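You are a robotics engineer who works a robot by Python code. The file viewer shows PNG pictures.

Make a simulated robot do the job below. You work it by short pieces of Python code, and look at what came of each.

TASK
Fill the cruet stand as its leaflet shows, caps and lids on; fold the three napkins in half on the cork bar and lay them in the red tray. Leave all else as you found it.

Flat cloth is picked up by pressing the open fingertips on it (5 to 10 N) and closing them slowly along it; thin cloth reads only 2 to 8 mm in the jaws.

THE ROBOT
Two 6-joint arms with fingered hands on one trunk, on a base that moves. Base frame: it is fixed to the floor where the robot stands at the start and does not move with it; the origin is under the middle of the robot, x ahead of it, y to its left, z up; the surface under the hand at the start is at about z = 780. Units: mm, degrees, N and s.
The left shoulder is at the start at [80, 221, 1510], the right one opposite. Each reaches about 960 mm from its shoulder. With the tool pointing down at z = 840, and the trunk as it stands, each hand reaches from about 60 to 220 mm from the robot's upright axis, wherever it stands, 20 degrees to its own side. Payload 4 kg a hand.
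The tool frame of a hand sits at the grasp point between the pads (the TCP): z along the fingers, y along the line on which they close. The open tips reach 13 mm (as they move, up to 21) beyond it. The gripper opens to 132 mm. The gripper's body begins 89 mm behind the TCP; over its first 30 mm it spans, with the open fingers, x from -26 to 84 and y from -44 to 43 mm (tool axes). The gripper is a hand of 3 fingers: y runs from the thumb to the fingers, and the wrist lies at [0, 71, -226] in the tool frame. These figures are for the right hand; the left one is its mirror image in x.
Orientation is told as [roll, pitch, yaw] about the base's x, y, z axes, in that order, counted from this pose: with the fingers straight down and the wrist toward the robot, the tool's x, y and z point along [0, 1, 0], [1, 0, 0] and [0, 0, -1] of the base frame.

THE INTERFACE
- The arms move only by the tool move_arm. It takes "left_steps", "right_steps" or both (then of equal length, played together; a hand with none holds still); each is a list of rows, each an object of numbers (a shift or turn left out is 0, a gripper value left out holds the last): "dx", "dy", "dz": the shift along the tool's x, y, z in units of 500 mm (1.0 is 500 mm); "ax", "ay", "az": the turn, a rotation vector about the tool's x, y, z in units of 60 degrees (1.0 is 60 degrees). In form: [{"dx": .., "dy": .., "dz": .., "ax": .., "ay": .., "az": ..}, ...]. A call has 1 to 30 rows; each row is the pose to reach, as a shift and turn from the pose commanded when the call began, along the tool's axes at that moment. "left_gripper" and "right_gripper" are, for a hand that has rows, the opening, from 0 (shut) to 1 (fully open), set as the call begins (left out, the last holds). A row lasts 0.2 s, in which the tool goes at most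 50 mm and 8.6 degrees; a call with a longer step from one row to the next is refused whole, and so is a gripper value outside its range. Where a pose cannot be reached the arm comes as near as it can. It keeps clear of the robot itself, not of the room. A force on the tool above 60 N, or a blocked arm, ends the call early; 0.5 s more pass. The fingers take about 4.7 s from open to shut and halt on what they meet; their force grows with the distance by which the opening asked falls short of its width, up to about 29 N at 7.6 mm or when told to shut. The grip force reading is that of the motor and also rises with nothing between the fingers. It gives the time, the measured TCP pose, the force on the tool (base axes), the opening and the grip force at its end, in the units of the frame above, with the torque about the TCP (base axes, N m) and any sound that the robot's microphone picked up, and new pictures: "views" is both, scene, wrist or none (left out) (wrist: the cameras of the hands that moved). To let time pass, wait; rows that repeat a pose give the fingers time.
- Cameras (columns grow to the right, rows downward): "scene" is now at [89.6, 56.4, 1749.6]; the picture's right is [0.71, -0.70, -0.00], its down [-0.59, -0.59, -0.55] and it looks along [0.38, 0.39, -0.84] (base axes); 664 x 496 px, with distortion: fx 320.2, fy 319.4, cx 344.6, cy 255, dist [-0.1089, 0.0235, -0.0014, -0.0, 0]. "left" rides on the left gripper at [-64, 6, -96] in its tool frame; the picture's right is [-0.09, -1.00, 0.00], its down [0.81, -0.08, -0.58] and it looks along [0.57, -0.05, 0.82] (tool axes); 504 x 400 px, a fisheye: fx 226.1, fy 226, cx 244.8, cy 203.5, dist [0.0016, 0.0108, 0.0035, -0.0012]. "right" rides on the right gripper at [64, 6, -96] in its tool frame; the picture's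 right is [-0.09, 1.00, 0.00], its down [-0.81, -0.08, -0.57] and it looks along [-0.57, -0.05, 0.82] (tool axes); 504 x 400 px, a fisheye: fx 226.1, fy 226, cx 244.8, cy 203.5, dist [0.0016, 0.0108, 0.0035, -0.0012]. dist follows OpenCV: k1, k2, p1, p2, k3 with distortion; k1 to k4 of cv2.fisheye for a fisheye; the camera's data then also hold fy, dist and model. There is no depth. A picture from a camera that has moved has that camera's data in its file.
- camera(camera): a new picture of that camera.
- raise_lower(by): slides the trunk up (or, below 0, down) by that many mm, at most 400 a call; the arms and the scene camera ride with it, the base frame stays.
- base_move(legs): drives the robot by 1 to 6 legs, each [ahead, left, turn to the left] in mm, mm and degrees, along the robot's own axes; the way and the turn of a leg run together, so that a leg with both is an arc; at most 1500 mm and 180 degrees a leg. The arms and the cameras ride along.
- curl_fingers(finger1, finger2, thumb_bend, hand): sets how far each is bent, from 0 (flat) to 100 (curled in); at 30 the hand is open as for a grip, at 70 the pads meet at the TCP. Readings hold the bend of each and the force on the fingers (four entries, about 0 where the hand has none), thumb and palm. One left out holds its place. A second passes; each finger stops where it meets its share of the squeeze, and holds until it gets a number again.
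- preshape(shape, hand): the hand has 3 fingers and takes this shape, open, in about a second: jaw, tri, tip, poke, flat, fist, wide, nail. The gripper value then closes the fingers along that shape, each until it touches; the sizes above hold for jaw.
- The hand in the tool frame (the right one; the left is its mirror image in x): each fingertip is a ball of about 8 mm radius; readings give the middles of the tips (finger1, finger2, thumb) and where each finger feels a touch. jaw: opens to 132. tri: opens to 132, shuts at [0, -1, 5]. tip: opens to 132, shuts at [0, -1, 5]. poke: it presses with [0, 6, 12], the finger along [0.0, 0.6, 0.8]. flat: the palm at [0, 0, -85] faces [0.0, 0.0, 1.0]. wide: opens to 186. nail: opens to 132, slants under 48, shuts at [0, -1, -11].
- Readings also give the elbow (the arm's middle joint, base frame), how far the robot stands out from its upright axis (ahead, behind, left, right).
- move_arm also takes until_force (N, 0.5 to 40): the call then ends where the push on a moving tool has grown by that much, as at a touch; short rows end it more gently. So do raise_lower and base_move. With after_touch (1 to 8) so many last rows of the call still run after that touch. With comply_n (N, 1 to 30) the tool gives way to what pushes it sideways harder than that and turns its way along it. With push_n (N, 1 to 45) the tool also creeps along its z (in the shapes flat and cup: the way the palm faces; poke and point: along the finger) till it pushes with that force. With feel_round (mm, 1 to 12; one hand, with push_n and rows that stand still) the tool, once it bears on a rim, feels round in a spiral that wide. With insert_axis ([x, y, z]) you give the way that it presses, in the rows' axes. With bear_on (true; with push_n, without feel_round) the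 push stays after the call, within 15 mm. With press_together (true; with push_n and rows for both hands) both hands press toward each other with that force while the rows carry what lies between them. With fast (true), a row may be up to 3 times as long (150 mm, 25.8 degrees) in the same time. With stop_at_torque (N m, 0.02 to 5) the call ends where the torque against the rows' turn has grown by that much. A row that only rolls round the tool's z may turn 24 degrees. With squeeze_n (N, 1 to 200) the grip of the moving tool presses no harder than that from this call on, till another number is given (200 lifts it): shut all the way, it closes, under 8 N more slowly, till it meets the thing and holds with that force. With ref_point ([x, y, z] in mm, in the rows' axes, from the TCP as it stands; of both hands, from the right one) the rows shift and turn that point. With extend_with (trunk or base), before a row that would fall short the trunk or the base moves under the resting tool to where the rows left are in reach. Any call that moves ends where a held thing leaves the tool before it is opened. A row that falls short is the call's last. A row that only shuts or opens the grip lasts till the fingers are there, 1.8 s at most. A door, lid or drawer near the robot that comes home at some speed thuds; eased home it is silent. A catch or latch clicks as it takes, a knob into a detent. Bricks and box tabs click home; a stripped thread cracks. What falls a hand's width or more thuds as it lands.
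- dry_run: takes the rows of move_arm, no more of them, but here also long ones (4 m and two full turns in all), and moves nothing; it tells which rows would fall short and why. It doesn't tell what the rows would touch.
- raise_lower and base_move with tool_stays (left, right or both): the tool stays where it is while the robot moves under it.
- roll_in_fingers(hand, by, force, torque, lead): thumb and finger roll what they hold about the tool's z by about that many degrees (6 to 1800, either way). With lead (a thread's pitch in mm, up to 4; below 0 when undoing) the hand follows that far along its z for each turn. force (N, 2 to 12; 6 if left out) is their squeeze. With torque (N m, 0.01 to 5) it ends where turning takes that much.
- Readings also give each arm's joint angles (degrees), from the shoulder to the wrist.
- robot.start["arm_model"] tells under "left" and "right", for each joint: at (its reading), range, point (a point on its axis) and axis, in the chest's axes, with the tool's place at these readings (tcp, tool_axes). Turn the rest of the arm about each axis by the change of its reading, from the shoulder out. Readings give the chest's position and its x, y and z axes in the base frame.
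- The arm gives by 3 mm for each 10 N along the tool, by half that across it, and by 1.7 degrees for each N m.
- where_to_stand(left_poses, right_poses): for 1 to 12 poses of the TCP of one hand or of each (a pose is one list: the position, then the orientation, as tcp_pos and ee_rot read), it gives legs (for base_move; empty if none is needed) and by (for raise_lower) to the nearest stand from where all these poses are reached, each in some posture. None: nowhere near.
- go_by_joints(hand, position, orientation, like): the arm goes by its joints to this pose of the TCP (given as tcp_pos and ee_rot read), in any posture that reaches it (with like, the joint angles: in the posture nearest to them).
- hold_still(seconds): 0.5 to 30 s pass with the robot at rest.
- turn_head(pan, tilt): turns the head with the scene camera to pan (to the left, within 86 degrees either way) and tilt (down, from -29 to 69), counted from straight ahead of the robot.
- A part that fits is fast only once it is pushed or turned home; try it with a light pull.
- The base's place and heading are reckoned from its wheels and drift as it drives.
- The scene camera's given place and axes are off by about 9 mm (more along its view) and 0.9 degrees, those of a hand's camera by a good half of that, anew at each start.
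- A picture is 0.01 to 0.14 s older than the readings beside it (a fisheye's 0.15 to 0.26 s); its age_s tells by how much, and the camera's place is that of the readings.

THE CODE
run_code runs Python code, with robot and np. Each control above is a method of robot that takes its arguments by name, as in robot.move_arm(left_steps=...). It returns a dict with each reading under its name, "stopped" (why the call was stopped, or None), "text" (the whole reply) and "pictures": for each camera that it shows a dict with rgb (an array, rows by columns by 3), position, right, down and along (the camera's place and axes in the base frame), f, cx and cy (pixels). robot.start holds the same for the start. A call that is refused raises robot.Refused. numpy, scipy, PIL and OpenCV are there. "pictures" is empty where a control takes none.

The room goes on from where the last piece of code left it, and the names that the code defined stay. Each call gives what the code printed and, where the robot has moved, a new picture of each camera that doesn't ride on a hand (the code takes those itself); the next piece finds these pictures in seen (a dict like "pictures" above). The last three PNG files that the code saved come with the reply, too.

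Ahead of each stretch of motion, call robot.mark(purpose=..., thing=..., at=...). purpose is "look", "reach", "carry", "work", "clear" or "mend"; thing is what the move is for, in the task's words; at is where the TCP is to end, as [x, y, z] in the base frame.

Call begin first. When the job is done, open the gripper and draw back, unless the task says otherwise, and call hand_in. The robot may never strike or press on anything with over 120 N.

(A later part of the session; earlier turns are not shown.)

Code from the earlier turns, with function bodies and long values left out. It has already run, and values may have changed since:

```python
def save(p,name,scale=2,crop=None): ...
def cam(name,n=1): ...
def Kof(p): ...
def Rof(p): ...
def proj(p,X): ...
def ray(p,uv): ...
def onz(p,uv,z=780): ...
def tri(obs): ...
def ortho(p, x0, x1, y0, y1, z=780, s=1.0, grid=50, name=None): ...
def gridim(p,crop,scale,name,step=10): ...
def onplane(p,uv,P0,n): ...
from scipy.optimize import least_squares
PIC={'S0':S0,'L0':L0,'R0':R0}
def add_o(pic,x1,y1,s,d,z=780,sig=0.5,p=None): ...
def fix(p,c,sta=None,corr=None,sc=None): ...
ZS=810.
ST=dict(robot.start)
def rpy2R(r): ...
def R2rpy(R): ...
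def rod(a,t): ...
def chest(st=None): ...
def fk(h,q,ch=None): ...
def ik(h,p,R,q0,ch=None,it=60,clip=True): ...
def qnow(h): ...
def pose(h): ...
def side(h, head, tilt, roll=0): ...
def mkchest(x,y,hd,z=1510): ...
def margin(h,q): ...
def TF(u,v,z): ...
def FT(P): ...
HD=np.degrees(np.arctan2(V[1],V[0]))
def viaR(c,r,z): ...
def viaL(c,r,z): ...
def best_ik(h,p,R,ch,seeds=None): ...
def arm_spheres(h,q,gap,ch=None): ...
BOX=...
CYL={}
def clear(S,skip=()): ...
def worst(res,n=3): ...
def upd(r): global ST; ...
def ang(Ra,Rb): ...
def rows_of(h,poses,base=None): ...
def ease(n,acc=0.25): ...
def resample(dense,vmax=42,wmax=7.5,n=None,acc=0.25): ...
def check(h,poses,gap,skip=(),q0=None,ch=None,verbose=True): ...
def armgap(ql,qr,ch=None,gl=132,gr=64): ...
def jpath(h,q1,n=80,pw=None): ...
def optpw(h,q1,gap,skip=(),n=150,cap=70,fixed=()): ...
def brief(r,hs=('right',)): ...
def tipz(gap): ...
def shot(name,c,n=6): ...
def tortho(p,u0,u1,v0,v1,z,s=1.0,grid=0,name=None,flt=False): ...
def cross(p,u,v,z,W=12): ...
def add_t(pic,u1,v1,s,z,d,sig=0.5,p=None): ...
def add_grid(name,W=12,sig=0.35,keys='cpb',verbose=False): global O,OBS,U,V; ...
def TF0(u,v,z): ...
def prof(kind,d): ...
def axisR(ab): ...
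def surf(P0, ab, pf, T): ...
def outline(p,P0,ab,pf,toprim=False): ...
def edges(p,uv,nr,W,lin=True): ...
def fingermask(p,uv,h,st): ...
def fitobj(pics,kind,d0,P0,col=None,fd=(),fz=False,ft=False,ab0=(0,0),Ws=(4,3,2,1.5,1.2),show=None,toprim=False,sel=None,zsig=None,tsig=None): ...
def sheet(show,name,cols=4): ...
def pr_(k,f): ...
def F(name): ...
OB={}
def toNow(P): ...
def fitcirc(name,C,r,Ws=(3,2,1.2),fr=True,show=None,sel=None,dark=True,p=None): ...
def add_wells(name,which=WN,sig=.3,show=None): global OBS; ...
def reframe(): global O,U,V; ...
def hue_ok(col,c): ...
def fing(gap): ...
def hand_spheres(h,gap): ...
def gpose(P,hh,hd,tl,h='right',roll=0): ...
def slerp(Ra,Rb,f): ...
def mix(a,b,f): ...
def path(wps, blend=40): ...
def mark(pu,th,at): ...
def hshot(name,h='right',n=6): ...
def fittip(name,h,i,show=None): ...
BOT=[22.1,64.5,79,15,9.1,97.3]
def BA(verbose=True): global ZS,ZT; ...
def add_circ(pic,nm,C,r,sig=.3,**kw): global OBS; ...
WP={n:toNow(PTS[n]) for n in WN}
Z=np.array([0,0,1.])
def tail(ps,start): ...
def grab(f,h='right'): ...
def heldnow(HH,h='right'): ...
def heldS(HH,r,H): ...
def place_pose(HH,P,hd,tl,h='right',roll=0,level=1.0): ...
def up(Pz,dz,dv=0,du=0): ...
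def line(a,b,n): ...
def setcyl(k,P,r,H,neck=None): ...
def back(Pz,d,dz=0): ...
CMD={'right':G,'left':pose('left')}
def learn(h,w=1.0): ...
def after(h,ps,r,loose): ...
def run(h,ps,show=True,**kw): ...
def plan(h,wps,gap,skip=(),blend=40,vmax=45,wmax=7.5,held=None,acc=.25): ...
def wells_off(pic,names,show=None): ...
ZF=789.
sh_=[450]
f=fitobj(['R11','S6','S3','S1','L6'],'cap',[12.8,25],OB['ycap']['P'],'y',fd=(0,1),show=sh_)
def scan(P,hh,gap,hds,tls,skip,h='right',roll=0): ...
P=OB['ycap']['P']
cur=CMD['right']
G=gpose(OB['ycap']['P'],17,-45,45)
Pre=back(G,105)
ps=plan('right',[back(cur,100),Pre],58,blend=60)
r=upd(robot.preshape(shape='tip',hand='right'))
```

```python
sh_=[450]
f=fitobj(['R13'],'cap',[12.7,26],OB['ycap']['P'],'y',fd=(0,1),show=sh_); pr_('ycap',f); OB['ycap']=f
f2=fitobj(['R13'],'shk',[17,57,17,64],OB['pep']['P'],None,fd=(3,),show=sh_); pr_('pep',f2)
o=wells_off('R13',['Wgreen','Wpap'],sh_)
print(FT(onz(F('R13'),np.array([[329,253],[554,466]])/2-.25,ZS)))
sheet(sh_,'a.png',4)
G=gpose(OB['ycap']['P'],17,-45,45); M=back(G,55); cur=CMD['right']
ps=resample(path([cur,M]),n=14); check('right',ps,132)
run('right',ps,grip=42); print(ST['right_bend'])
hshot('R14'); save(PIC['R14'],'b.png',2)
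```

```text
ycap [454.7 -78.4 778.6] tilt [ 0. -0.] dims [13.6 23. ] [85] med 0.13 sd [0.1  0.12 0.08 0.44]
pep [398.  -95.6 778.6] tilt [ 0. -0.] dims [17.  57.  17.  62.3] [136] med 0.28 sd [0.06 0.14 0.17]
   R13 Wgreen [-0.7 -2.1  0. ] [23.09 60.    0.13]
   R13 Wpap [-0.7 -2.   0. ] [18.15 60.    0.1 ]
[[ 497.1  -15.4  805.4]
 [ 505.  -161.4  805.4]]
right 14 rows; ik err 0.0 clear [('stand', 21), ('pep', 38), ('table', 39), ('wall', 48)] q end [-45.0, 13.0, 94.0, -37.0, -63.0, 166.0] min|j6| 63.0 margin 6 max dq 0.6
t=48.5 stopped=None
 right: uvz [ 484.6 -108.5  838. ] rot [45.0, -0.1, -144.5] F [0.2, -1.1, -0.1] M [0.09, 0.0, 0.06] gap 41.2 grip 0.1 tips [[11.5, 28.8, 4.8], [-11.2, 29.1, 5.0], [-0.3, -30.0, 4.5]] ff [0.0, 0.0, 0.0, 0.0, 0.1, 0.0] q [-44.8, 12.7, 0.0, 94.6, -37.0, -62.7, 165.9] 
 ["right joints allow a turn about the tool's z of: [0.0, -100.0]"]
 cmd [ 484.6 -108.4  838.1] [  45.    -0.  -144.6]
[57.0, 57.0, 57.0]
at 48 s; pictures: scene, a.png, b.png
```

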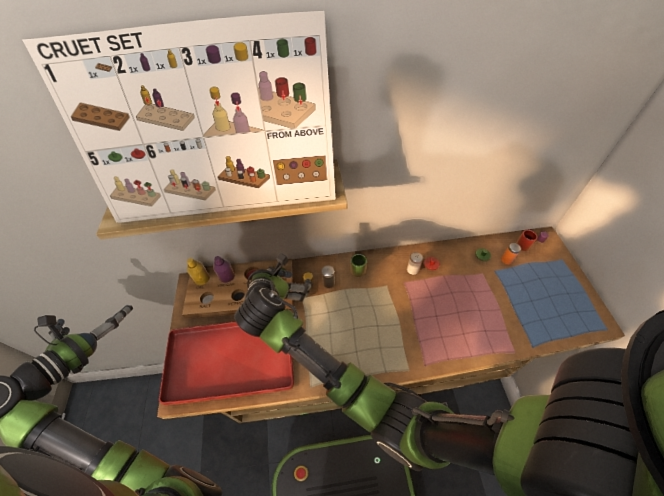

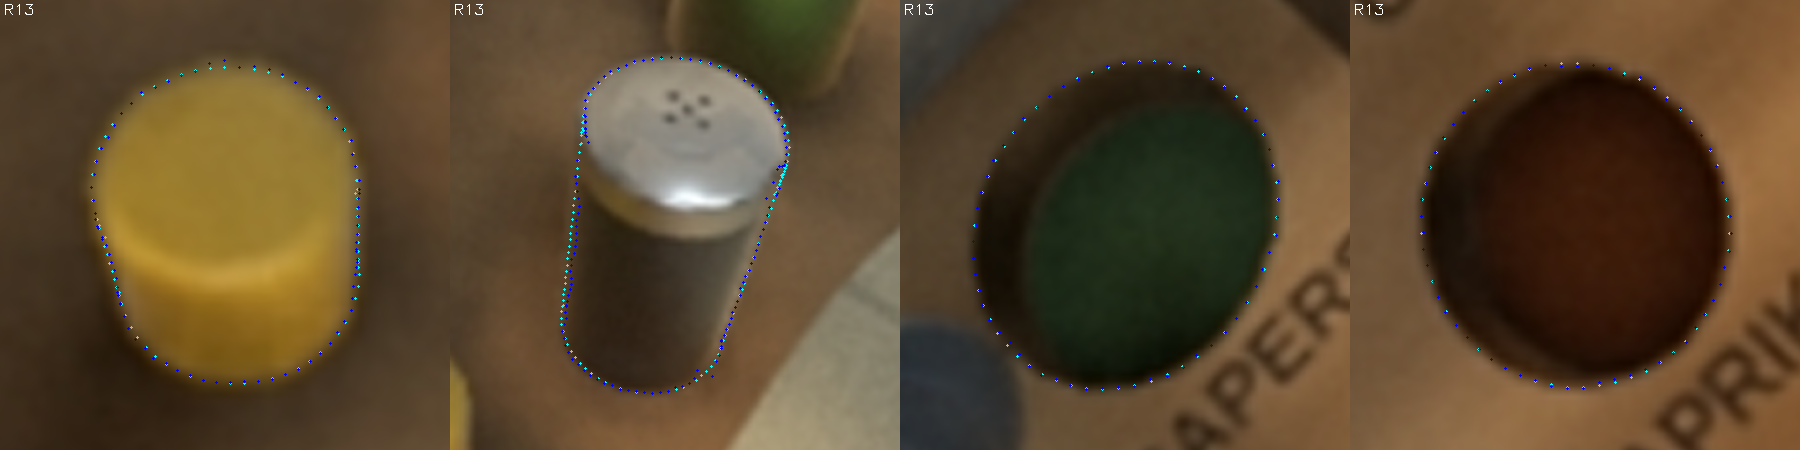

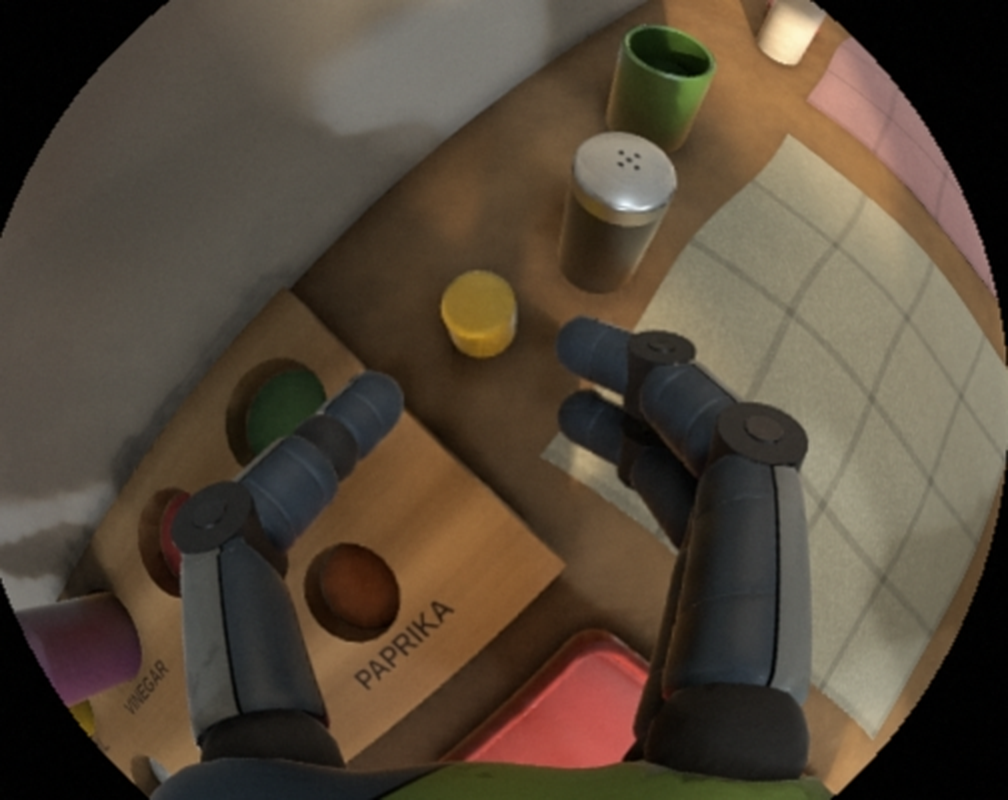

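```python
sh_=[450]
f=fitobj(['R13','R14'],'cap',[13.3,25],OB['ycap']['P'],'y',fd=(0,1),show=sh_); pr_('ycap',f)
f=fitobj(['R13','R14','R11','S6'],'cap',[13.3,25],OB['ycap']['P'],'y',fd=(0,1)); pr_('ycap',f)
f=fitobj(['R14'],'cap',[13.3,24.5],OB['ycap']['P'],'y'); pr_('ycap',f); OB['ycap']=f
f2=fitobj(['R14'],'shk',[17,57,17,63],OB['pep']['P'],None,show=sh_); pr_('pep',f2); CYL['pep'][:2]=FT(f2['P'])[:2]
o=wells_off('R14',['Wgreen','Wpap']); print(FT(onz(F('R14'),np.array([[287,289],[565,567]])/2-.25,ZS)))
t,R=pose('right'); p=F('R14')
for nm,uv,x in [('thumb PIP',(213,513),9),('f1 DIP',(661,349),20),('f1 PIP',(763,430),21),('thumb DIP',(326,447),0)]:
    print(nm,((onplane(p,[np.array(uv)/2-.25],t+R[:,0]*x,R[:,0])[0]-t)@R).round(1))
def pinch(P,hh,hd,tl,sep,h='right'):
    s=1 if h=='right' else -1; al=np.degrees(np.arcsin(12/sep)); R=side(h,HD+hd,tl,-s*al); m=np.array([-6*s,-.5,5.])
    return np.array(P)+Z*hh-R@m,R
p_,R_=pinch(f['P'],17,-45,45,41); print([FT(p_+R_@np.array(a)) for a in([0,-20,5],[-12,19,5],[12,29,5])])
def scan2(P,hh,gap,hds,tls,skip,sep,h='right'):
    for tl in tls:
        s=f'{h} tilt {tl}'
        for hd in hds:
            p,R=pinch(P,hh,hd,tl,sep,h); q,e=ik(h,p,R,(0,20,70,50,-45,50))
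            if e>1: q,e=ik(h,p,R,qnow(h))
            s+=f' | {hd}: '+(f"{q[3:].round().astype(int).tolist()} m{margin(h,q):.0f} {worst(clear(arm_spheres(h,q,gap)+np.r_[p-fk(h,q)[0],0],skip),2)}" if e<1 else 'no')
        print(s)
```

```text
ycap [454.5 -78.  778.6] tilt [ 0. -0.] dims [13.7 22.5] [83, 95] med 0.19 sd [0.09 0.1  0.06 0.39]
ycap [454.7 -78.2 778.6] tilt [ 0. -0.] dims [13.6 23.5] [85, 98, 57, 30] med 0.25 sd [0.06 0.08 0.05 0.29]
ycap [454.9 -78.2 778.6] tilt [ 0. -0.] dims [13.3 24.5] [97] med 0.17 sd [0.06 0.05]
pep [399.6 -95.3 778.6] tilt [ 0. -0.] dims [17. 57. 17. 63.] [159] med 0.34 sd [0.04 0.09]
   R14 Wgreen [-1.5 -2.   0. ] [22.91 31.    0.1 ]
   R14 Wpap [-1.7 -1.4  0. ] [18.02 60.    0.09]
[[ 497.1  -14.5  805.4]
 [ 504.7 -160.2  805.4]]
thumb PIP [  9.  -53.  -44.4]
f1 DIP [ 20.   41.8 -14.6]
f1 PIP [ 21.   50.4 -45.5]
thumb DIP [ -0.  -38.3 -14. ]
[array([469.3, -63.8, 795.6]), array([440.4, -92.6, 795.6]), array([425.7, -81.4, 813.9])]
at 48 s; pictures: none, as the robot has not moved
```

```python
def fing(gap):
    y=gap/2+8; k=[8,29,41,74]; return np.array([y,5.]),np.array([np.interp(y,k,[23,40,51,68]),np.interp(y,k,[-11,-14,-13.5,-18])]),np.array([np.interp(y,k,[44,52,57,57]),np.interp(y,k,[-41,-45,-47,-47])])
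def hand_spheres(h,gap):
    s=1 if h=='right' else -1; S=[]; d=np.array([26,-85.]); gs=gap if np.ndim(gap) else [gap]*3
    for (x,sg),g in zip(((12*s,1),(-12*s,1),(0,-1)),gs):
        a,b,c=fing(g)
        for q,r in[(a,8),((a+b)/2,8.3),(b,9),(b*.67+c*.33,9),(b*.33+c*.67,9.5),(c,11),(c*.6+d*.4,11),(c*.25+d*.75,12)]: S.append((x,sg*q[0],q[1],r))
    S+=[(0,18,-105,29),(0,-18,-105,29),(0,0,-138,38),(0,26,-172,38),(0,50,-200,36),(s*64,6,-98,26),(s*58,6,-125,26)]
    return np.array(S,float)
BOX['stand']=[500.5,793,-161,0,779,805.5]
CAP=[13.5,24]
scan2(OB['ycap']['P'],17,36,(-60,-55,-50,-45),(30,38,45,52),('ycap','table'),41)
scan2(np.r_[WP['Wyellow'][:2],ZF+101],17,30,(-10,0,10),(45,52),('ybot','ybotN'),41)
scan2(OB['pcap']['P'],17,36,(-65,-55,-45),(45,52),('pcap','table'),41)
```

```text
right tilt 30 | -60: [-16, -68, 157] m15 [('pep', 1), ('stand', 5)] | -55: [-12, -68, 151] m21 [('pep', -1), ('stand', 4)] | -50: [-8, -67, 145] m27 [('pep', -2), ('stand', 3)] | -45: [-4, -67, 139] m33 [('pep', -4), ('stand', 1)]
right tilt 38 | -60: [-25, -67, 159] m13 [('stand', 1), ('pep', 4)] | -55: [-22, -66, 153] m19 [('stand', 0), ('pep', 3)] | -50: [-18, -64, 147] m25 [('stand', 0), ('pep', 1)] | -45: [-13, -64, 141] m31 [('stand', 0), ('pep', 0)]
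right tilt 45 | -60: [-33, -66, 161] m11 [('stand', -2), ('pep', 6)] | -55: [-30, -64, 155] m17 [('stand', -3), ('pep', 5)] | -50: [-26, -62, 149] m23 [('stand', -3), ('pep', 4)] | -45: [-22, -61, 143] m29 [('stand', -3), ('pep', 2)]
right tilt 52 | -60: [-42, -65, 163] m9 [('stand', -6), ('pep', 8)] | -55: [-38, -63, 158] m14 [('stand', -6), ('pep', 8)] | -50: [-35, -60, 152] m20 [('stand', -6), ('pep', 7)] | -45: [-31, -58, 146] m26 [('stand', -6), ('pep', 5)]
right tilt 45 | -10: [-3, -54, 118] m54 [('shelf', 0), ('leaf', 16)] | 0: [8, -57, 104] m58 [('shelf', -7), ('leaf', 10)] | 10: [18, -61, 90] m54 [('shelf', -15), ('leaf', 3)]
right tilt 52 | -10: [-10, -50, 119] m53 [('wall', 19), ('shelf', 25)] | 0: [2, -52, 103] m58 [('wall', 16), ('shelf', 20)] | 10: [14, -55, 88] m60 [('shelf', 12), ('wall', 13)]
right tilt 45 | -65: [33, -52, 67] m49 [('rjar', 2), ('wall', 5)] | -55: [40, -59, 54] m47 [('rjar', -5), ('wall', 14)] | -45: [45, -66, 42] m42 [('rjar', -8), ('wall', 18)]
right tilt 52 | -65: [32, -46, 63] m52 [('rjar', -3), ('wall', 6)] | -55: [41, -53, 49] m51 [('rjar', -11), ('wall', 14)] | -45: [47, -61, 36] m47 [('rjar', -11), ('wall', 18)]
at 48 s; pictures: none, as the robot has not moved
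```

```python
def pinch2(P,hth,hd,tl,rho,rad,h='right'):
    # thumb and lower finger on a standing cylinder; hth: height of the thumb tip's centre over P
    s=1 if h=='right' else -1; R=side(h,HD+hd,tl,-s*rho); D=2*rad+16-2
    y=least_squares(lambda y:np.linalg.norm((R@np.array([12*s,-y[0],0]))[:2])-D,[D]).x[0]
    th=np.array([0,-y/2-.5,4.5]);f2=np.array([-12*s,y/2-.5,5]); m=R@(th+f2)/2
    p=np.array(P,float)-m; p[2]=P[2]+hth-(R@th)[2]
    return p,R,dict(y=y,hf=hth+(R@(f2-th))[2],inc=np.degrees(np.arcsin((R@(th-f2))[2]/np.linalg.norm(th-f2))))
def evalpose(h,p,R,gap,skip,q0=(0,20,70,50,-45,50)):
    q,e=ik(h,p,R,q0)
    if e>1: q,e=ik(h,p,R,qnow(h))
    if e>1: return -99,None,0
    c=clear(arm_spheres(h,q,gap)+np.r_[p-fk(h,q)[0],0],skip); return min(c.values()),worst(c,2),margin(h,q)
def search(P,skip,PB,skipB,rad,hth,gap,hds,hdBs,tls,rhos,h='right'):
    for tl in tls:
        for rho in rhos:
            A=[];B=[]
            for hd in hds:
                p,R,i=pinch2(P,hth,hd,tl,rho,rad,h); c,w,m=evalpose(h,p,R,gap,skip)
                if m>4: A.append((c,hd,w,round(m)))
            for hd in hdBs:
                p,R,i=pinch2(PB,hth,hd,tl,rho,rad,h); c,w,m=evalpose(h,p,R,gap,skipB)
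                if m>4: B.append((c,hd,w,round(m)))
            print(tl,rho,'inc',round(i['inc']),'hf',round(i['hf']),'pick',A and max(A)[1:],'place',B and max(B)[1:])
search(OB['ycap']['P'],('ycap','table'),np.r_[WP['Wyellow'][:2],ZF+101],('ybot','ybotN'),13.5,19,(41,35,35),range(-70,-40,4),range(-35,0,5),(40,44,48),(0,6,12,17))
print()
search(OB['pcap']['P'],('pcap','table'),np.r_[WP['Wpurple'][:2],ZF+101],('pbot','pbotN'),13.5,19,(41,35,35),range(-74,-40,4),range(-40,0,5),(40,44,48),(0,6,12,17))
```

```text
40 0 inc 11 hf 11 pick (-46, [('pep', 0), ('stand', 6)], 8) place (-25, [('shelf', 6), ('wall', 16)], 10)
40 6 inc 8 hf 14 pick (-54, [('pep', 2), ('stand', 5)], 6) place (-30, [('shelf', -1), ('leaf', 14)], 10)
40 12 inc 4 hf 16 pick (-62, [('pep', 3), ('stand', 5)], 5) place (-30, [('shelf', -7), ('leaf', 7)], 18)
40 17 inc 1 hf 19 pick (-66, [('pep', 3), ('stand', 3)], 6) place (-30, [('shelf', -12), ('leaf', 1)], 25)
44 0 inc 12 hf 10 pick (-46, [('pep', 1), ('stand', 5)], 6) place (-15, [('shelf', 18), ('wall', 20)], 26)
44 6 inc 8 hf 13 pick (-54, [('pep', 2), ('stand', 3)], 4) place (-25, [('shelf', 13), ('wall', 18)], 17)
44 12 inc 4 hf 16 pick (-58, [('stand', 2), ('pep', 3)], 8) place (-25, [('shelf', 6), ('wall', 19)], 25)
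44 17 inc 1 hf 19 pick (-66, [('stand', 1), ('pep', 4)], 5) place (-25, [('shelf', 0), ('leaf', 15)], 31)
48 0 inc 13 hf 10 pick (-42, [('pep', 1), ('stand', 3)], 9) place (-10, [('wall', 22), ('pbotN', 29)], 33)
48 6 inc 9 hf 13 pick (-50, [('stand', 1), ('pep', 3)], 7) place (-15, [('wall', 22), ('shelf', 25)], 32)
48 12 inc 4 hf 16 pick (-58, [('stand', 0), ('pep', 4)], 6) place (-25, [('shelf', 19), ('wall', 19)], 23)
48 17 inc 0 hf 19 pick (-66, [('stand', -1), ('pep', 5)], 4) place (-25, [('shelf', 13), ('wall', 21)], 30)

40 0 inc 11 hf 11 pick (-54, [('wall', 8), ('rjar', 9)], 45) place (-25, [('shelf', 11), ('wall', 19)], 20)
40 6 inc 8 hf 14 pick (-54, [('rjar', 6), ('wall', 10)], 44) place (-30, [('shelf', 4), ('wall', 19)], 21)
40 12 inc 4 hf 16 pick (-58, [('rjar', 5), ('wall', 9)], 44) place (-30, [('shelf', -3), ('leaf', 12)], 28)
40 17 inc 1 hf 19 pick (-62, [('rjar', 6), ('wall', 7)], 44) place (-30, [('shelf', -8), ('leaf', 6)], 34)
44 0 inc 12 hf 10 pick (-58, [('wall', 6), ('rjar', 7)], 50) place (-15, [('shelf', 23), ('wall', 23)], 34)
44 6 inc 8 hf 13 pick (-58, [('rjar', 4), ('wall', 8)], 49) place (-25, [('shelf', 17), ('wall', 21)], 27)
44 12 inc 4 hf 16 pick (-62, [('rjar', 4), ('wall', 6)], 49) place (-25, [('shelf', 10), ('wall', 23)], 34)
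44 17 inc 1 hf 19 pick (-66, [('wall', 4), ('rjar', 5)], 48) place (-25, [('shelf', 4), ('leaf', 20)], 40)
48 0 inc 13 hf 10 pick (-62, [('wall', 4), ('rjar', 5)], 52) place (-10, [('wall', 26), ('ybotN', 33)], 41)
48 6 inc 9 hf 13 pick (-62, [('rjar', 3), ('wall', 5)], 52) place (-15, [('wall', 25), ('shelf', 30)], 40)
48 12 inc 4 hf 16 pick (-66, [('wall', 3), ('rjar', 4)], 51) place (-20, [('shelf', 24), ('wall', 25)], 40)
48 17 inc 0 hf 19 pick (-66, [('rjar', 1), ('wall', 4)], 51) place (-25, [('shelf', 18), ('wall', 24)], 39)
at 48 s; pictures: none, as the robot has not moved
```

```python
TL,RHO=44,6
p_,R_,i=pinch2(OB['ycap']['P'],19,-52,TL,RHO,13.5); G=(p_,R_); print(i)
ps=plan('right',[up(back(G,10),16),G],(35,35,35),skip=('ycap',),blend=15,vmax=14)
print(worst(clear(np.c_[hand_spheres('right',35)[:,:3]@R_.T+p_,hand_spheres('right',35)[:,3]]),5))
```

```text
{'y': np.float64(39.57699256965758), 'hf': np.float64(13.22384223309855), 'inc': np.float64(8.028065503279565)}
right 16 rows; ik err 0.0 clear [('stand', 3), ('pep', 5), ('table', 5), ('wall', 49)] q end [-40.0, 16.0, 86.0, -35.0, -60.0, 165.0] min|j6| 60.0 margin 6 max dq 0.8
 rows 8
[('ycap', 2), ('stand', 3), ('pep', 5), ('table', 5), ('wall', 49)]
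at 48 s; pictures: none, as the robot has not moved
```

```python
mark('reach','yellow cap',G[0]); run('right',ps,grip=35,until_force=4); print(ST['right_bend'])
hshot('R15'); sh_=[500]
f=fitobj(['R15'],'cap',CAP,OB['ycap']['P'],'y',show=sh_); pr_('ycap',f); t,R=pose('right'); print([FT(t+R@np.array(a)) for a in ST['right_fingertips']])
sheet(sh_,'a.png',1); save(PIC['R15'],'b.png',2)
```

```text
t=51.6 stopped=None
 right: uvz [454.  -77.6 802.5] rot [44.0, -4.2, -147.5] F [-0.4, -1.3, 0.2] M [0.15, -0.08, 0.11] gap 34.7 grip 0.1 tips [[12.3, 25.2, 4.9], [-11.9, 25.7, 4.6], [-0.1, -27.7, 3.9]] ff [0.0, 0.0, 0.1, 0.1, 0.0, 0.1] q [-39.7, 15.6, 0.0, 85.9, -35.4, -60.3, 165.4] 
 ["right joints allow a turn about the tool's z of: [0.0, -110.0]"]
 cmd [454.1 -77.5 802.4] [  43.9   -4.2 -147.4]
[59.0, 59.0, 59.0]
ycap [455.1 -78.7 778.6] tilt [ 0. -0.] dims [13.5 24. ] [135] med 0.21 sd [0.04 0.03]
[array([428.3, -87.6, 809.4]), array([ 440.2, -100.8,  792.8]), array([470.5, -55.5, 797.6])]
at 52 s; pictures: scene, a.png, b.png
```

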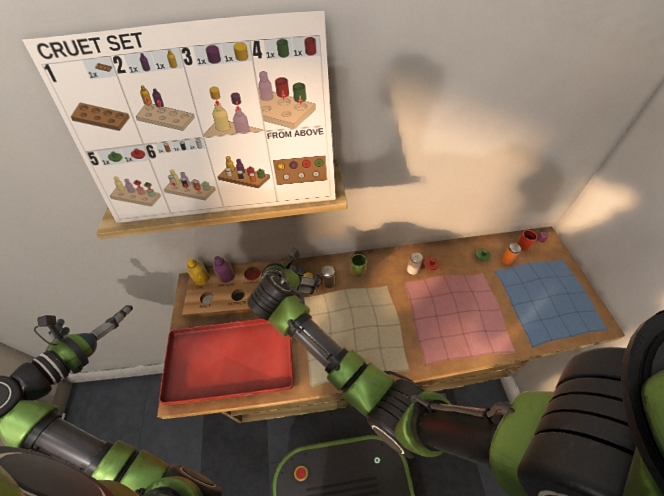

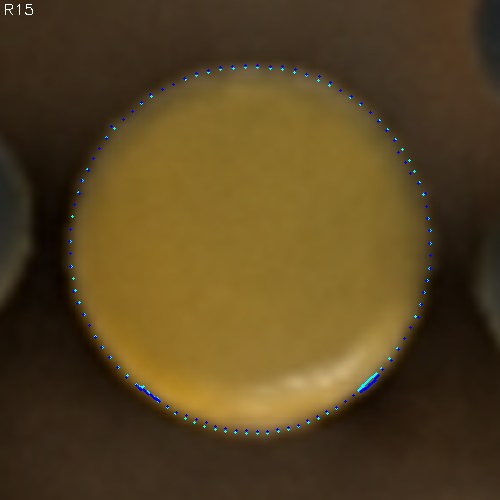

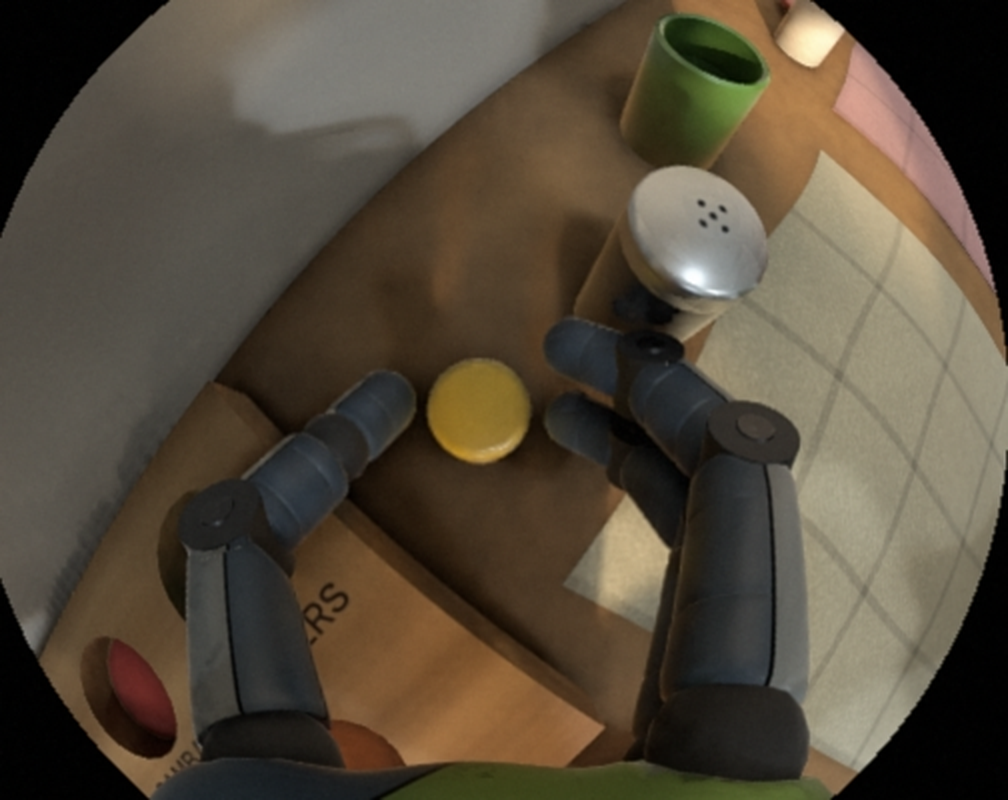

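```python
r=upd(robot.curl_fingers(finger2=70,thumb_bend=70,hand='right')); brief(r); print(r['right_bend'])
hshot('R16'); sh_=[500]
f=fitobj(['R16'],'cap',CAP,f['P'],'y',show=sh_); pr_('ycap',f); t,R=pose('right'); print([FT(t+R@np.array(a)) for a in ST['right_fingertips']])
sheet(sh_,'a.png',1); save(PIC['R16'],'b.png',2)
```

```text
t=52.9 stopped=None
 right: uvz [455.3 -77.4 804.1] rot [44.0, -4.0, -147.5] F [2.1, 1.0, 3.5] M [0.13, -0.05, 0.06] gap 22.7 grip 8.9 tips [[12.3, 25.2, 4.9], [-11.4, 25.4, 9.8], [0.0, -9.7, 4.7]] ff [0.1, 7.3, 0.1, 0.0, 11.0, 0.1] q [-39.7, 15.6, 0.0, 86.0, -35.4, -60.3, 165.4] 
 []
[59.0, 58.0, 70.0]
ycap [453.5 -81.1 778.6] tilt [ 0. -0.] dims [13.5 24. ] [84] med 0.24 sd [0.06 0.04]
[array([429.5, -87.5, 810.9]), array([438.5, -97.8, 790.9]), array([459.2, -68.2, 800.1])]
at 53 s; pictures: scene, a.png, b.png
```

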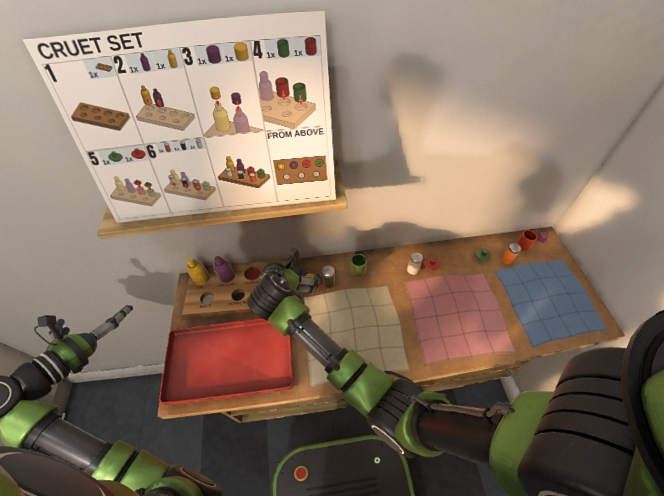

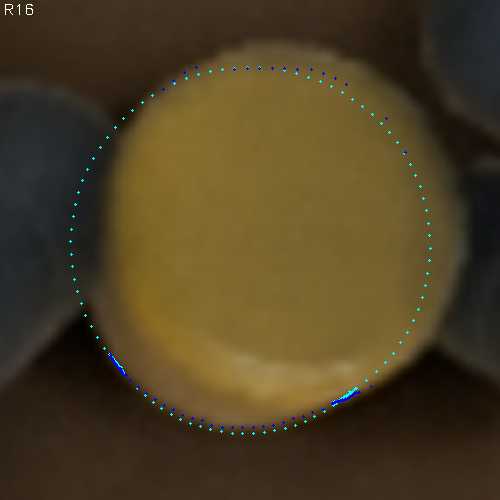

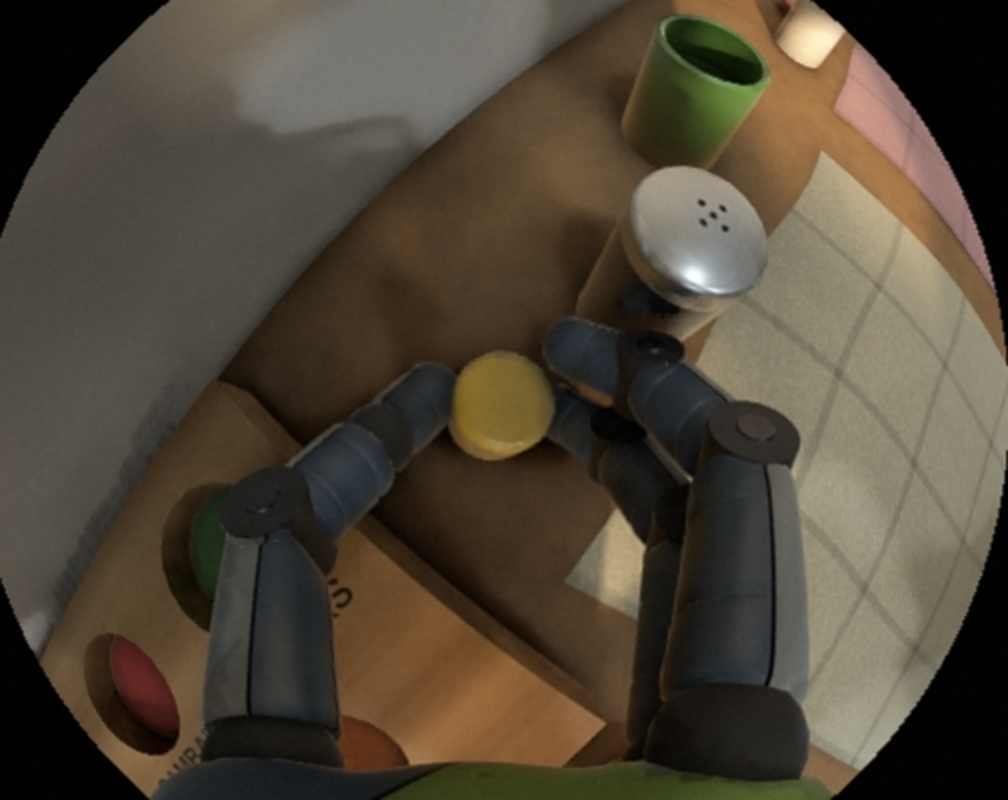

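```python
f1=fitobj(['R16'],'cap',CAP,f['P'],'y',ft=True,fz=True,Ws=(8,5,3,2,1.5)); pr_('tilted',f1)
mark('mend','yellow cap',CMD['right'][0])
r=upd(robot.curl_fingers(finger2=57,thumb_bend=59,hand='right')); brief(r); print(r['right_bend'])
hshot('R17'); sh_=[500]
f=fitobj(['R17'],'cap',CAP,f['P'],'y',show=sh_,Ws=(8,5,3,2,1.5)); pr_('ycap',f); t,R=pose('right'); print([FT(t+R@np.array(a)) for a in ST['right_fingertips']])
sheet(sh_,'a.png',1); save(PIC['R17'],'b.png',2)
```

```text
tilted [453.4 -80.7 781.9] tilt [ 5.7 -4.7] dims [13.5 24. ] [71] med 0.1 sd [0.1  0.07 0.31 0.01 0.01]
t=54.3 stopped=None
 right: uvz [453.7 -78.  802.7] rot [44.0, -4.3, -147.5] F [-0.4, -2.1, 1.5] M [0.1, 0.05, 0.04] gap 39.9 grip 0.5 tips [[12.0, 25.5, 5.4], [-11.6, 25.3, 8.6], [0.4, -28.7, 3.8]] ff [0.0, 1.6, 0.1, 0.0, 0.0, 0.1] q [-39.7, 15.6, 0.0, 85.9, -35.4, -60.4, 165.3] 
 []
[59.0, 59.0, 59.0]
ycap [451.6 -83.3 778.6] tilt [ 0. -0.] dims [13.5 24. ] [123] med 0.17 sd [0.03 0.03]
[array([427.7, -88.3, 809.1]), array([437.8, -99.1, 790.4]), array([470.7, -55. , 798.1])]
at 54 s; pictures: scene, a.png, b.png
```

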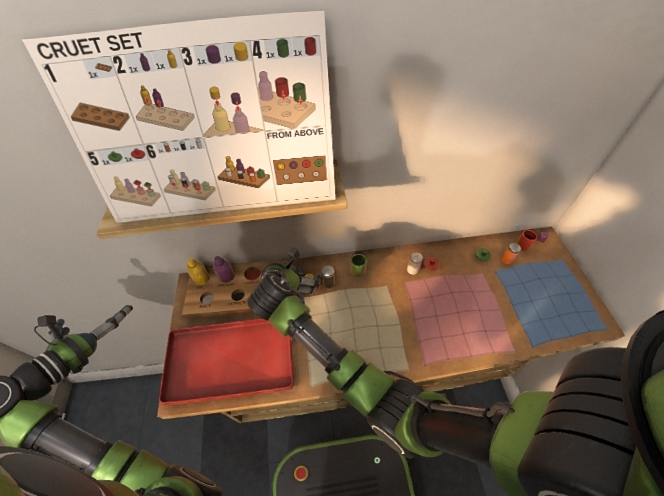

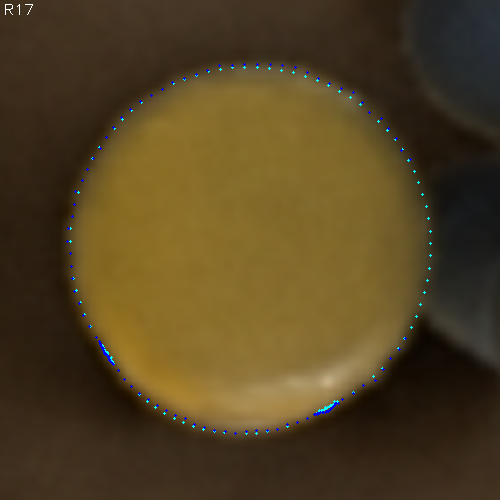

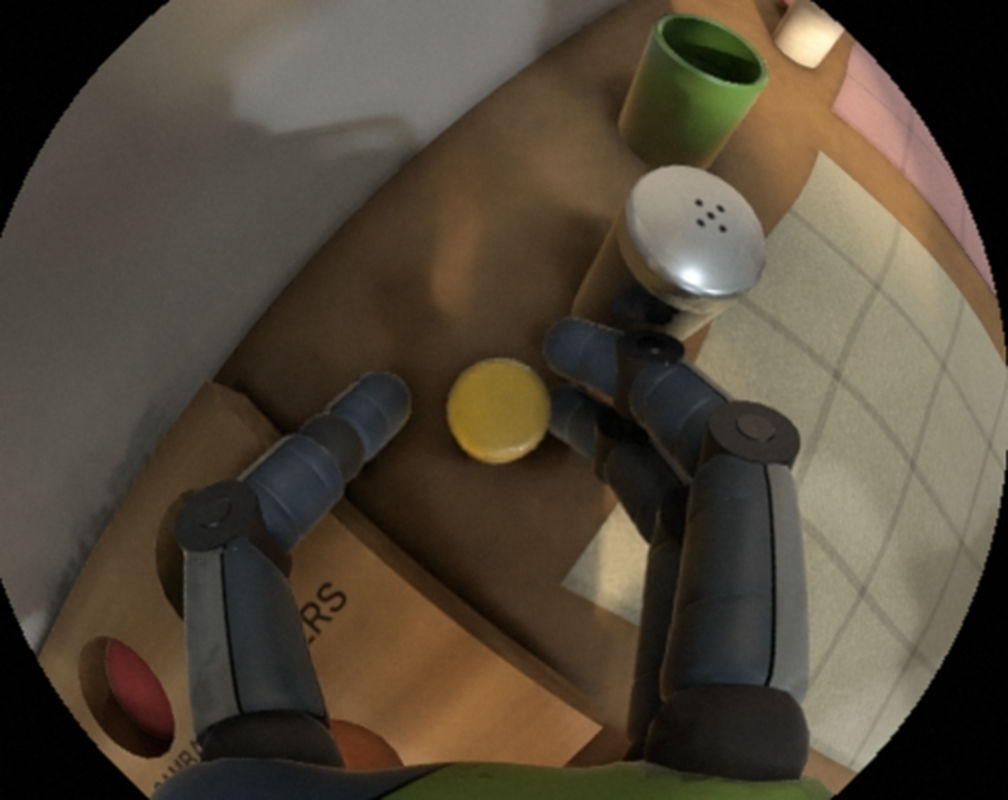

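```python
print(r['text'])
for i in range(3): fittip('R17','right',i)
for i in range(3): fittip('R15','right',i)
f3=fitobj(['R17'],'cap',CAP,f['P'],'y',fz=True); pr_('ycap',f3)
f3=fitobj(['R15'],'cap',CAP,OB['ycap']['P'],'y',fz=True); pr_('ycap',f3)
gridim(PIC['R17'],(200,140,400,280),7,'a.png')
shot('S17','scene'); hshot('L17','left'); gridim(PIC['S17'],(250,240,350,320),12,'b.png')
```

```text
clock: 54.3
left_tcp_pos: [653.4, 841.3, 927.4]
left_ee_rot: [-59.9, 0.0, 90.1]
left_wrist_force: [0.7, -3.1, -1.4]
left_mean force: [0.66, -3.09, -1.43]
left_moment: [0.2, -0.22, 0.43]
left_finger_gap: 131.9
left_grasp_force: 0.1
left_shape: jaw
left_bend: [30.0, 30.0, 30.0]
left_finger forces: [0.0, 0.0, 0.1, 0.1, 0.0, 0.1]
left_fingertips: [[-12.3, 73.9, 5.4], [11.7, 74.2, 5.3], [0.5, -74.8, 3.8]]
left_joint angles: [58.4, 0.9, 0.0, 116.8, 70.8, -102.4, 45.4]
left_elbow: [244.0, 670.0, 916.0]
right_tcp_pos: [691.1, 341.1, 802.7]
right_ee_rot: [44.0, -4.3, -147.5]
right_wrist_force: [-0.4, -2.1, 1.5]
right_mean force: [0.0, -0.94, 2.03]
right_moment: [0.1, 0.05, 0.04]
right_finger_gap: 39.9
right_grasp_force: 0.5
right_shape: fingers
right_bend: [59.0, 59.0, 59.0]
right_finger forces: [0.0, 1.6, 0.1, 0.0, 0.0, 0.1]
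right_fingertips: [[12.0, 25.5, 5.4], [-11.6, 25.3, 8.6], [0.4, -28.7, 3.8]]
right_touch: [-, [-15.9, 24.8, 17.4], -]
right_joint angles: [-39.7, 15.6, 0.0, 85.9, -35.4, -60.4, 165.3]
right_elbow: [259.0, 271.0, 940.0]
trunk travel left (down, up): [-543.0, 297.0]
robot x, y, heading: [95.3, 431.8, -9.6]
stands out: [640.0, 290.0, 600.0, 320.0]
chest position: [100.8, 435.0, 1290.4]
chest axes: [[0.9852, -0.1714, -0.0016], [0.1714, 0.9852, -0.0012], [0.0018, 0.0009, 1.0]]
head pan, tilt: [-8.1, 52.0]
R17 0 [-0.7  0.3 -0.4] r 8.11
R17 1 [-0.8  1.3 -0.8] r 8.24
R17 2 [-0.5  2.   0.4] r 8.45
R15 0 [-0.4  0.6 -0.3] r 7.7
R15 1 [ 0.2 -0.1  0.1] r 8.04
R15 2 [-0.2  2.1  0.6] r 8.58
ycap [451.7 -83.4 779.6] tilt [ 0. -0.] dims [13.5 24. ] [122] med 0.13 sd [0.03 0.03 0.2 ]
ycap [455.1 -78.8 779.2] tilt [ 0. -0.] dims [13.5 24. ] [135] med 0.18 sd [0.05 0.03 0.22]
at 54 s; pictures: a.png, b.png
```

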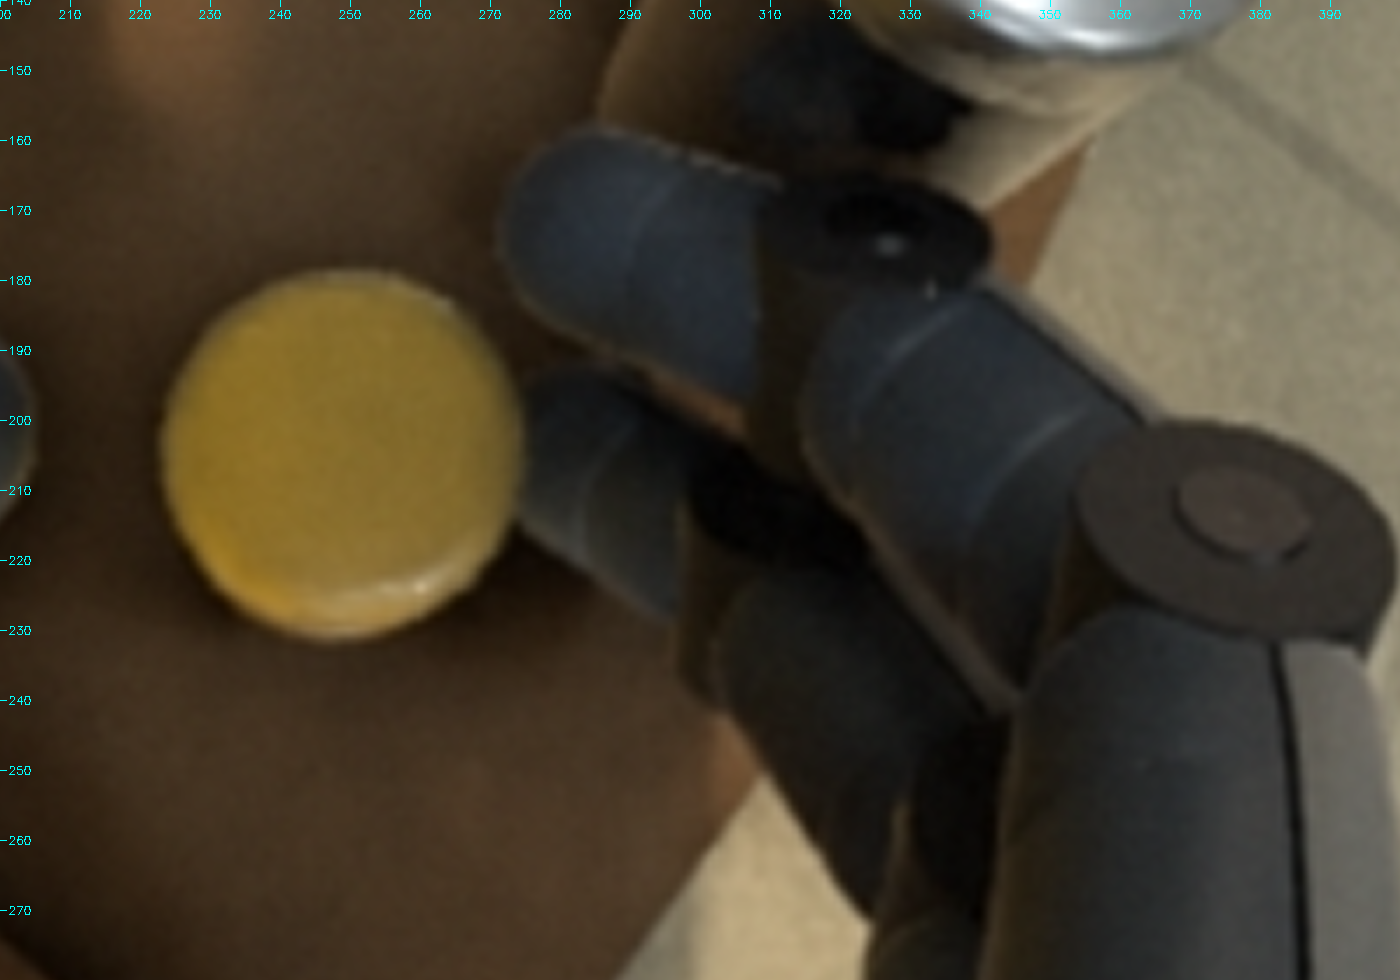

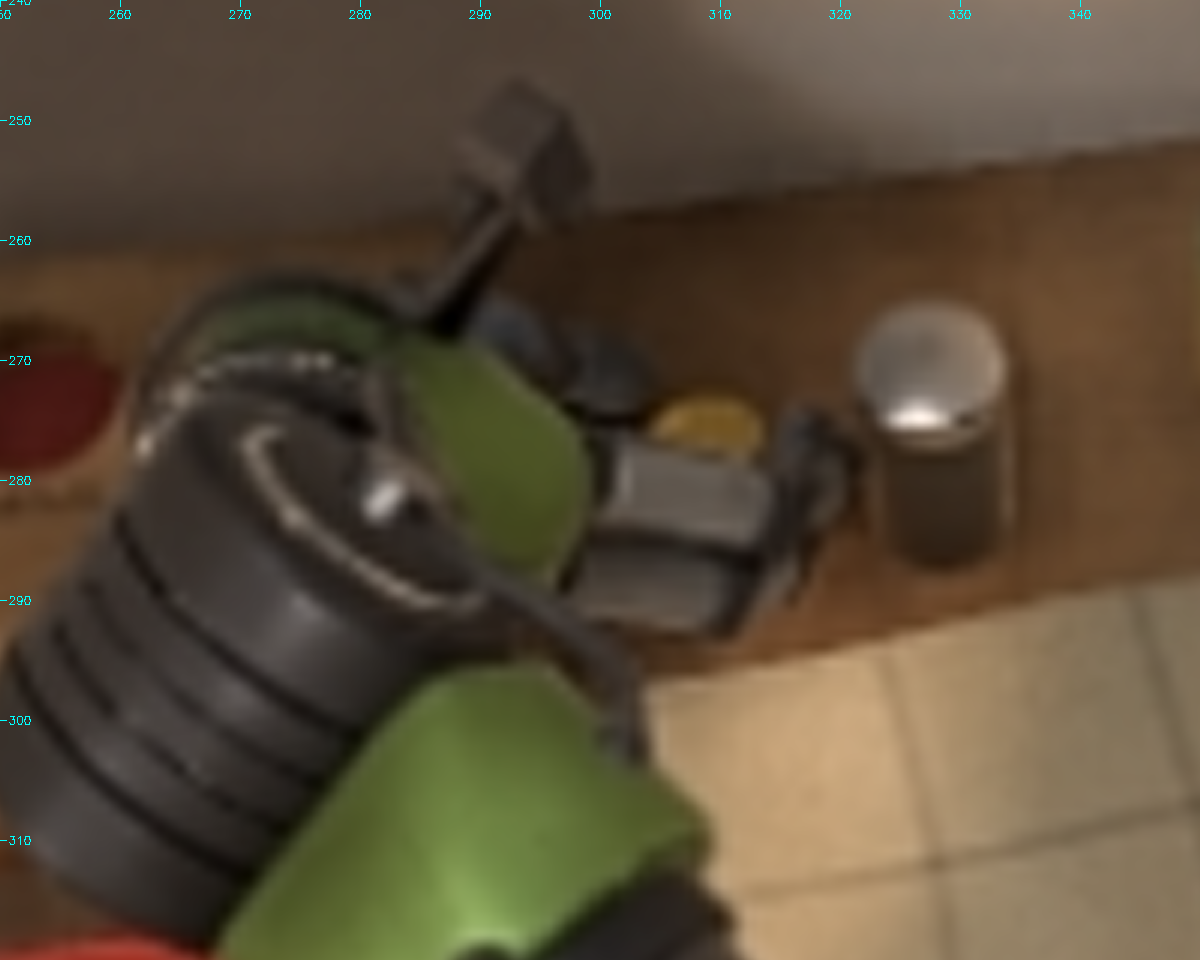

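```python
OB['ycap']=f; P=np.r_[f['P'][:2],780.]
for tl,rho,hd in[(47,12,-56),(47,12,-59),(48,15,-62),(46,12,-58)]:
    p_,R_,i=pinch2(P,18,hd,tl,rho,12.2); print(tl,rho,hd,{k:round(v,1) for k,v in i.items()},evalpose('right',p_,R_,(35,38,38),('ycap',)))
    p_,R_,i=pinch2(np.r_[WP['Wyellow'][:2],ZF+101],18,-22,tl,rho,12.2); print('    ',evalpose('right',p_,R_,(35,22,22),('ybot','ybotN')))
```

```text
47 12 -56 {'y': np.float64(36.6), 'hf': np.float64(14.6), 'inc': np.float64(5.0)} (np.float64(1.2549193125919622), [('stand', 1), ('pep', 2)], np.float64(9.018757546618275))
     (np.float64(16.026262469063063), [('shelf', 16), ('wall', 22)], np.float64(28.672085266425796))
47 12 -59 {'y': np.float64(36.6), 'hf': np.float64(14.6), 'inc': np.float64(5.0)} (np.float64(2.0255535865015446), [('stand', 2), ('pep', 2)], np.float64(5.766500397950182))
     (np.float64(16.026262469063063), [('shelf', 16), ('wall', 22)], np.float64(28.672085266425796))
48 15 -62 {'y': np.float64(36.5), 'hf': np.float64(16.1), 'inc': np.float64(2.9)} (np.float64(0.9667366863781073), [('stand', 1), ('pep', 3)], np.float64(5.997483173756507))
     (np.float64(15.900892723232616), [('shelf', 16), ('wall', 23)], np.float64(32.10715676929621))
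46 12 -58 {'y': np.float64(36.6), 'hf': np.float64(14.7), 'inc': np.float64(4.9)} (np.float64(1.881879081464124), [('pep', 2), ('stand', 2)], np.float64(7.200635160212784))
     (np.float64(12.568397814688105), [('shelf', 13), ('wall', 22)], np.float64(29.106558316107254))
at 54 s; pictures: none, as the robot has not moved
```

```python
TL,RHO=47,12
p_,R_,i=pinch2(P,18,-58,TL,RHO,12.2); G=(p_,R_); cur=CMD['right']
ps=[up(mix(cur,G,.3),2),up(mix(cur,G,.7),1.5),up(mix(cur,G,.95),.3),G]
check('right',ps,(35,41,40),skip=('ycap',))
run('right',ps)
hshot('R18'); f=fitobj(['R18'],'cap',CAP,np.r_[f['P'][:2],779.4],'y',Ws=(8,5,3,2,1.5)); pr_('ycap',f); t,R=pose('right'); print([FT(t+R@np.array(a)) for a in ST['right_fingertips']])
print('cap in tool',((f['P']+Z*17-t)@R).round(1)); save(PIC['R18'],'b.png',2)
```

```text
right 4 rows; ik err 0.0 clear [('stand', 1), ('pep', 2), ('table', 9), ('wall', 49)] q end [-41.0, 18.0, 83.0, -38.0, -65.0, 165.0] min|j6| 62.0 margin 7 max dq 1.6
t=55.8 stopped=None
 right: uvz [451.3 -82.8 804.1] rot [46.3, -8.7, -149.5] F [0.4, -0.1, 0.0] M [-0.01, 0.01, -0.07] gap 39.1 grip 0.1 tips [[12.0, 25.5, 5.4], [-12.1, 31.8, 5.5], [-0.5, -26.7, 4.2]] ff [0.0, 0.0, 0.0, 0.1, 0.1, 0.1] q [-40.8, 17.5, 0.0, 83.1, -38.2, -64.6, 165.2] 
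 ["right joints allow a turn about the tool's z of: [0.0, -100.0]"]
 cmd [451.5 -82.4 803.9] [  46.4   -8.7 -149.4]
ycap [451.8 -83.5 779.4] tilt [ 0. -0.] dims [13.5 24. ] [135] med 0.17 sd [0.03 0.04]
[array([426.2, -93.6, 812.8]), array([ 433.1, -111. ,  796.5]), array([466. , -61.3, 796.8])]
cap in tool [-6.1 -1.   4.6]
at 56 s; pictures: scene, b.png
```

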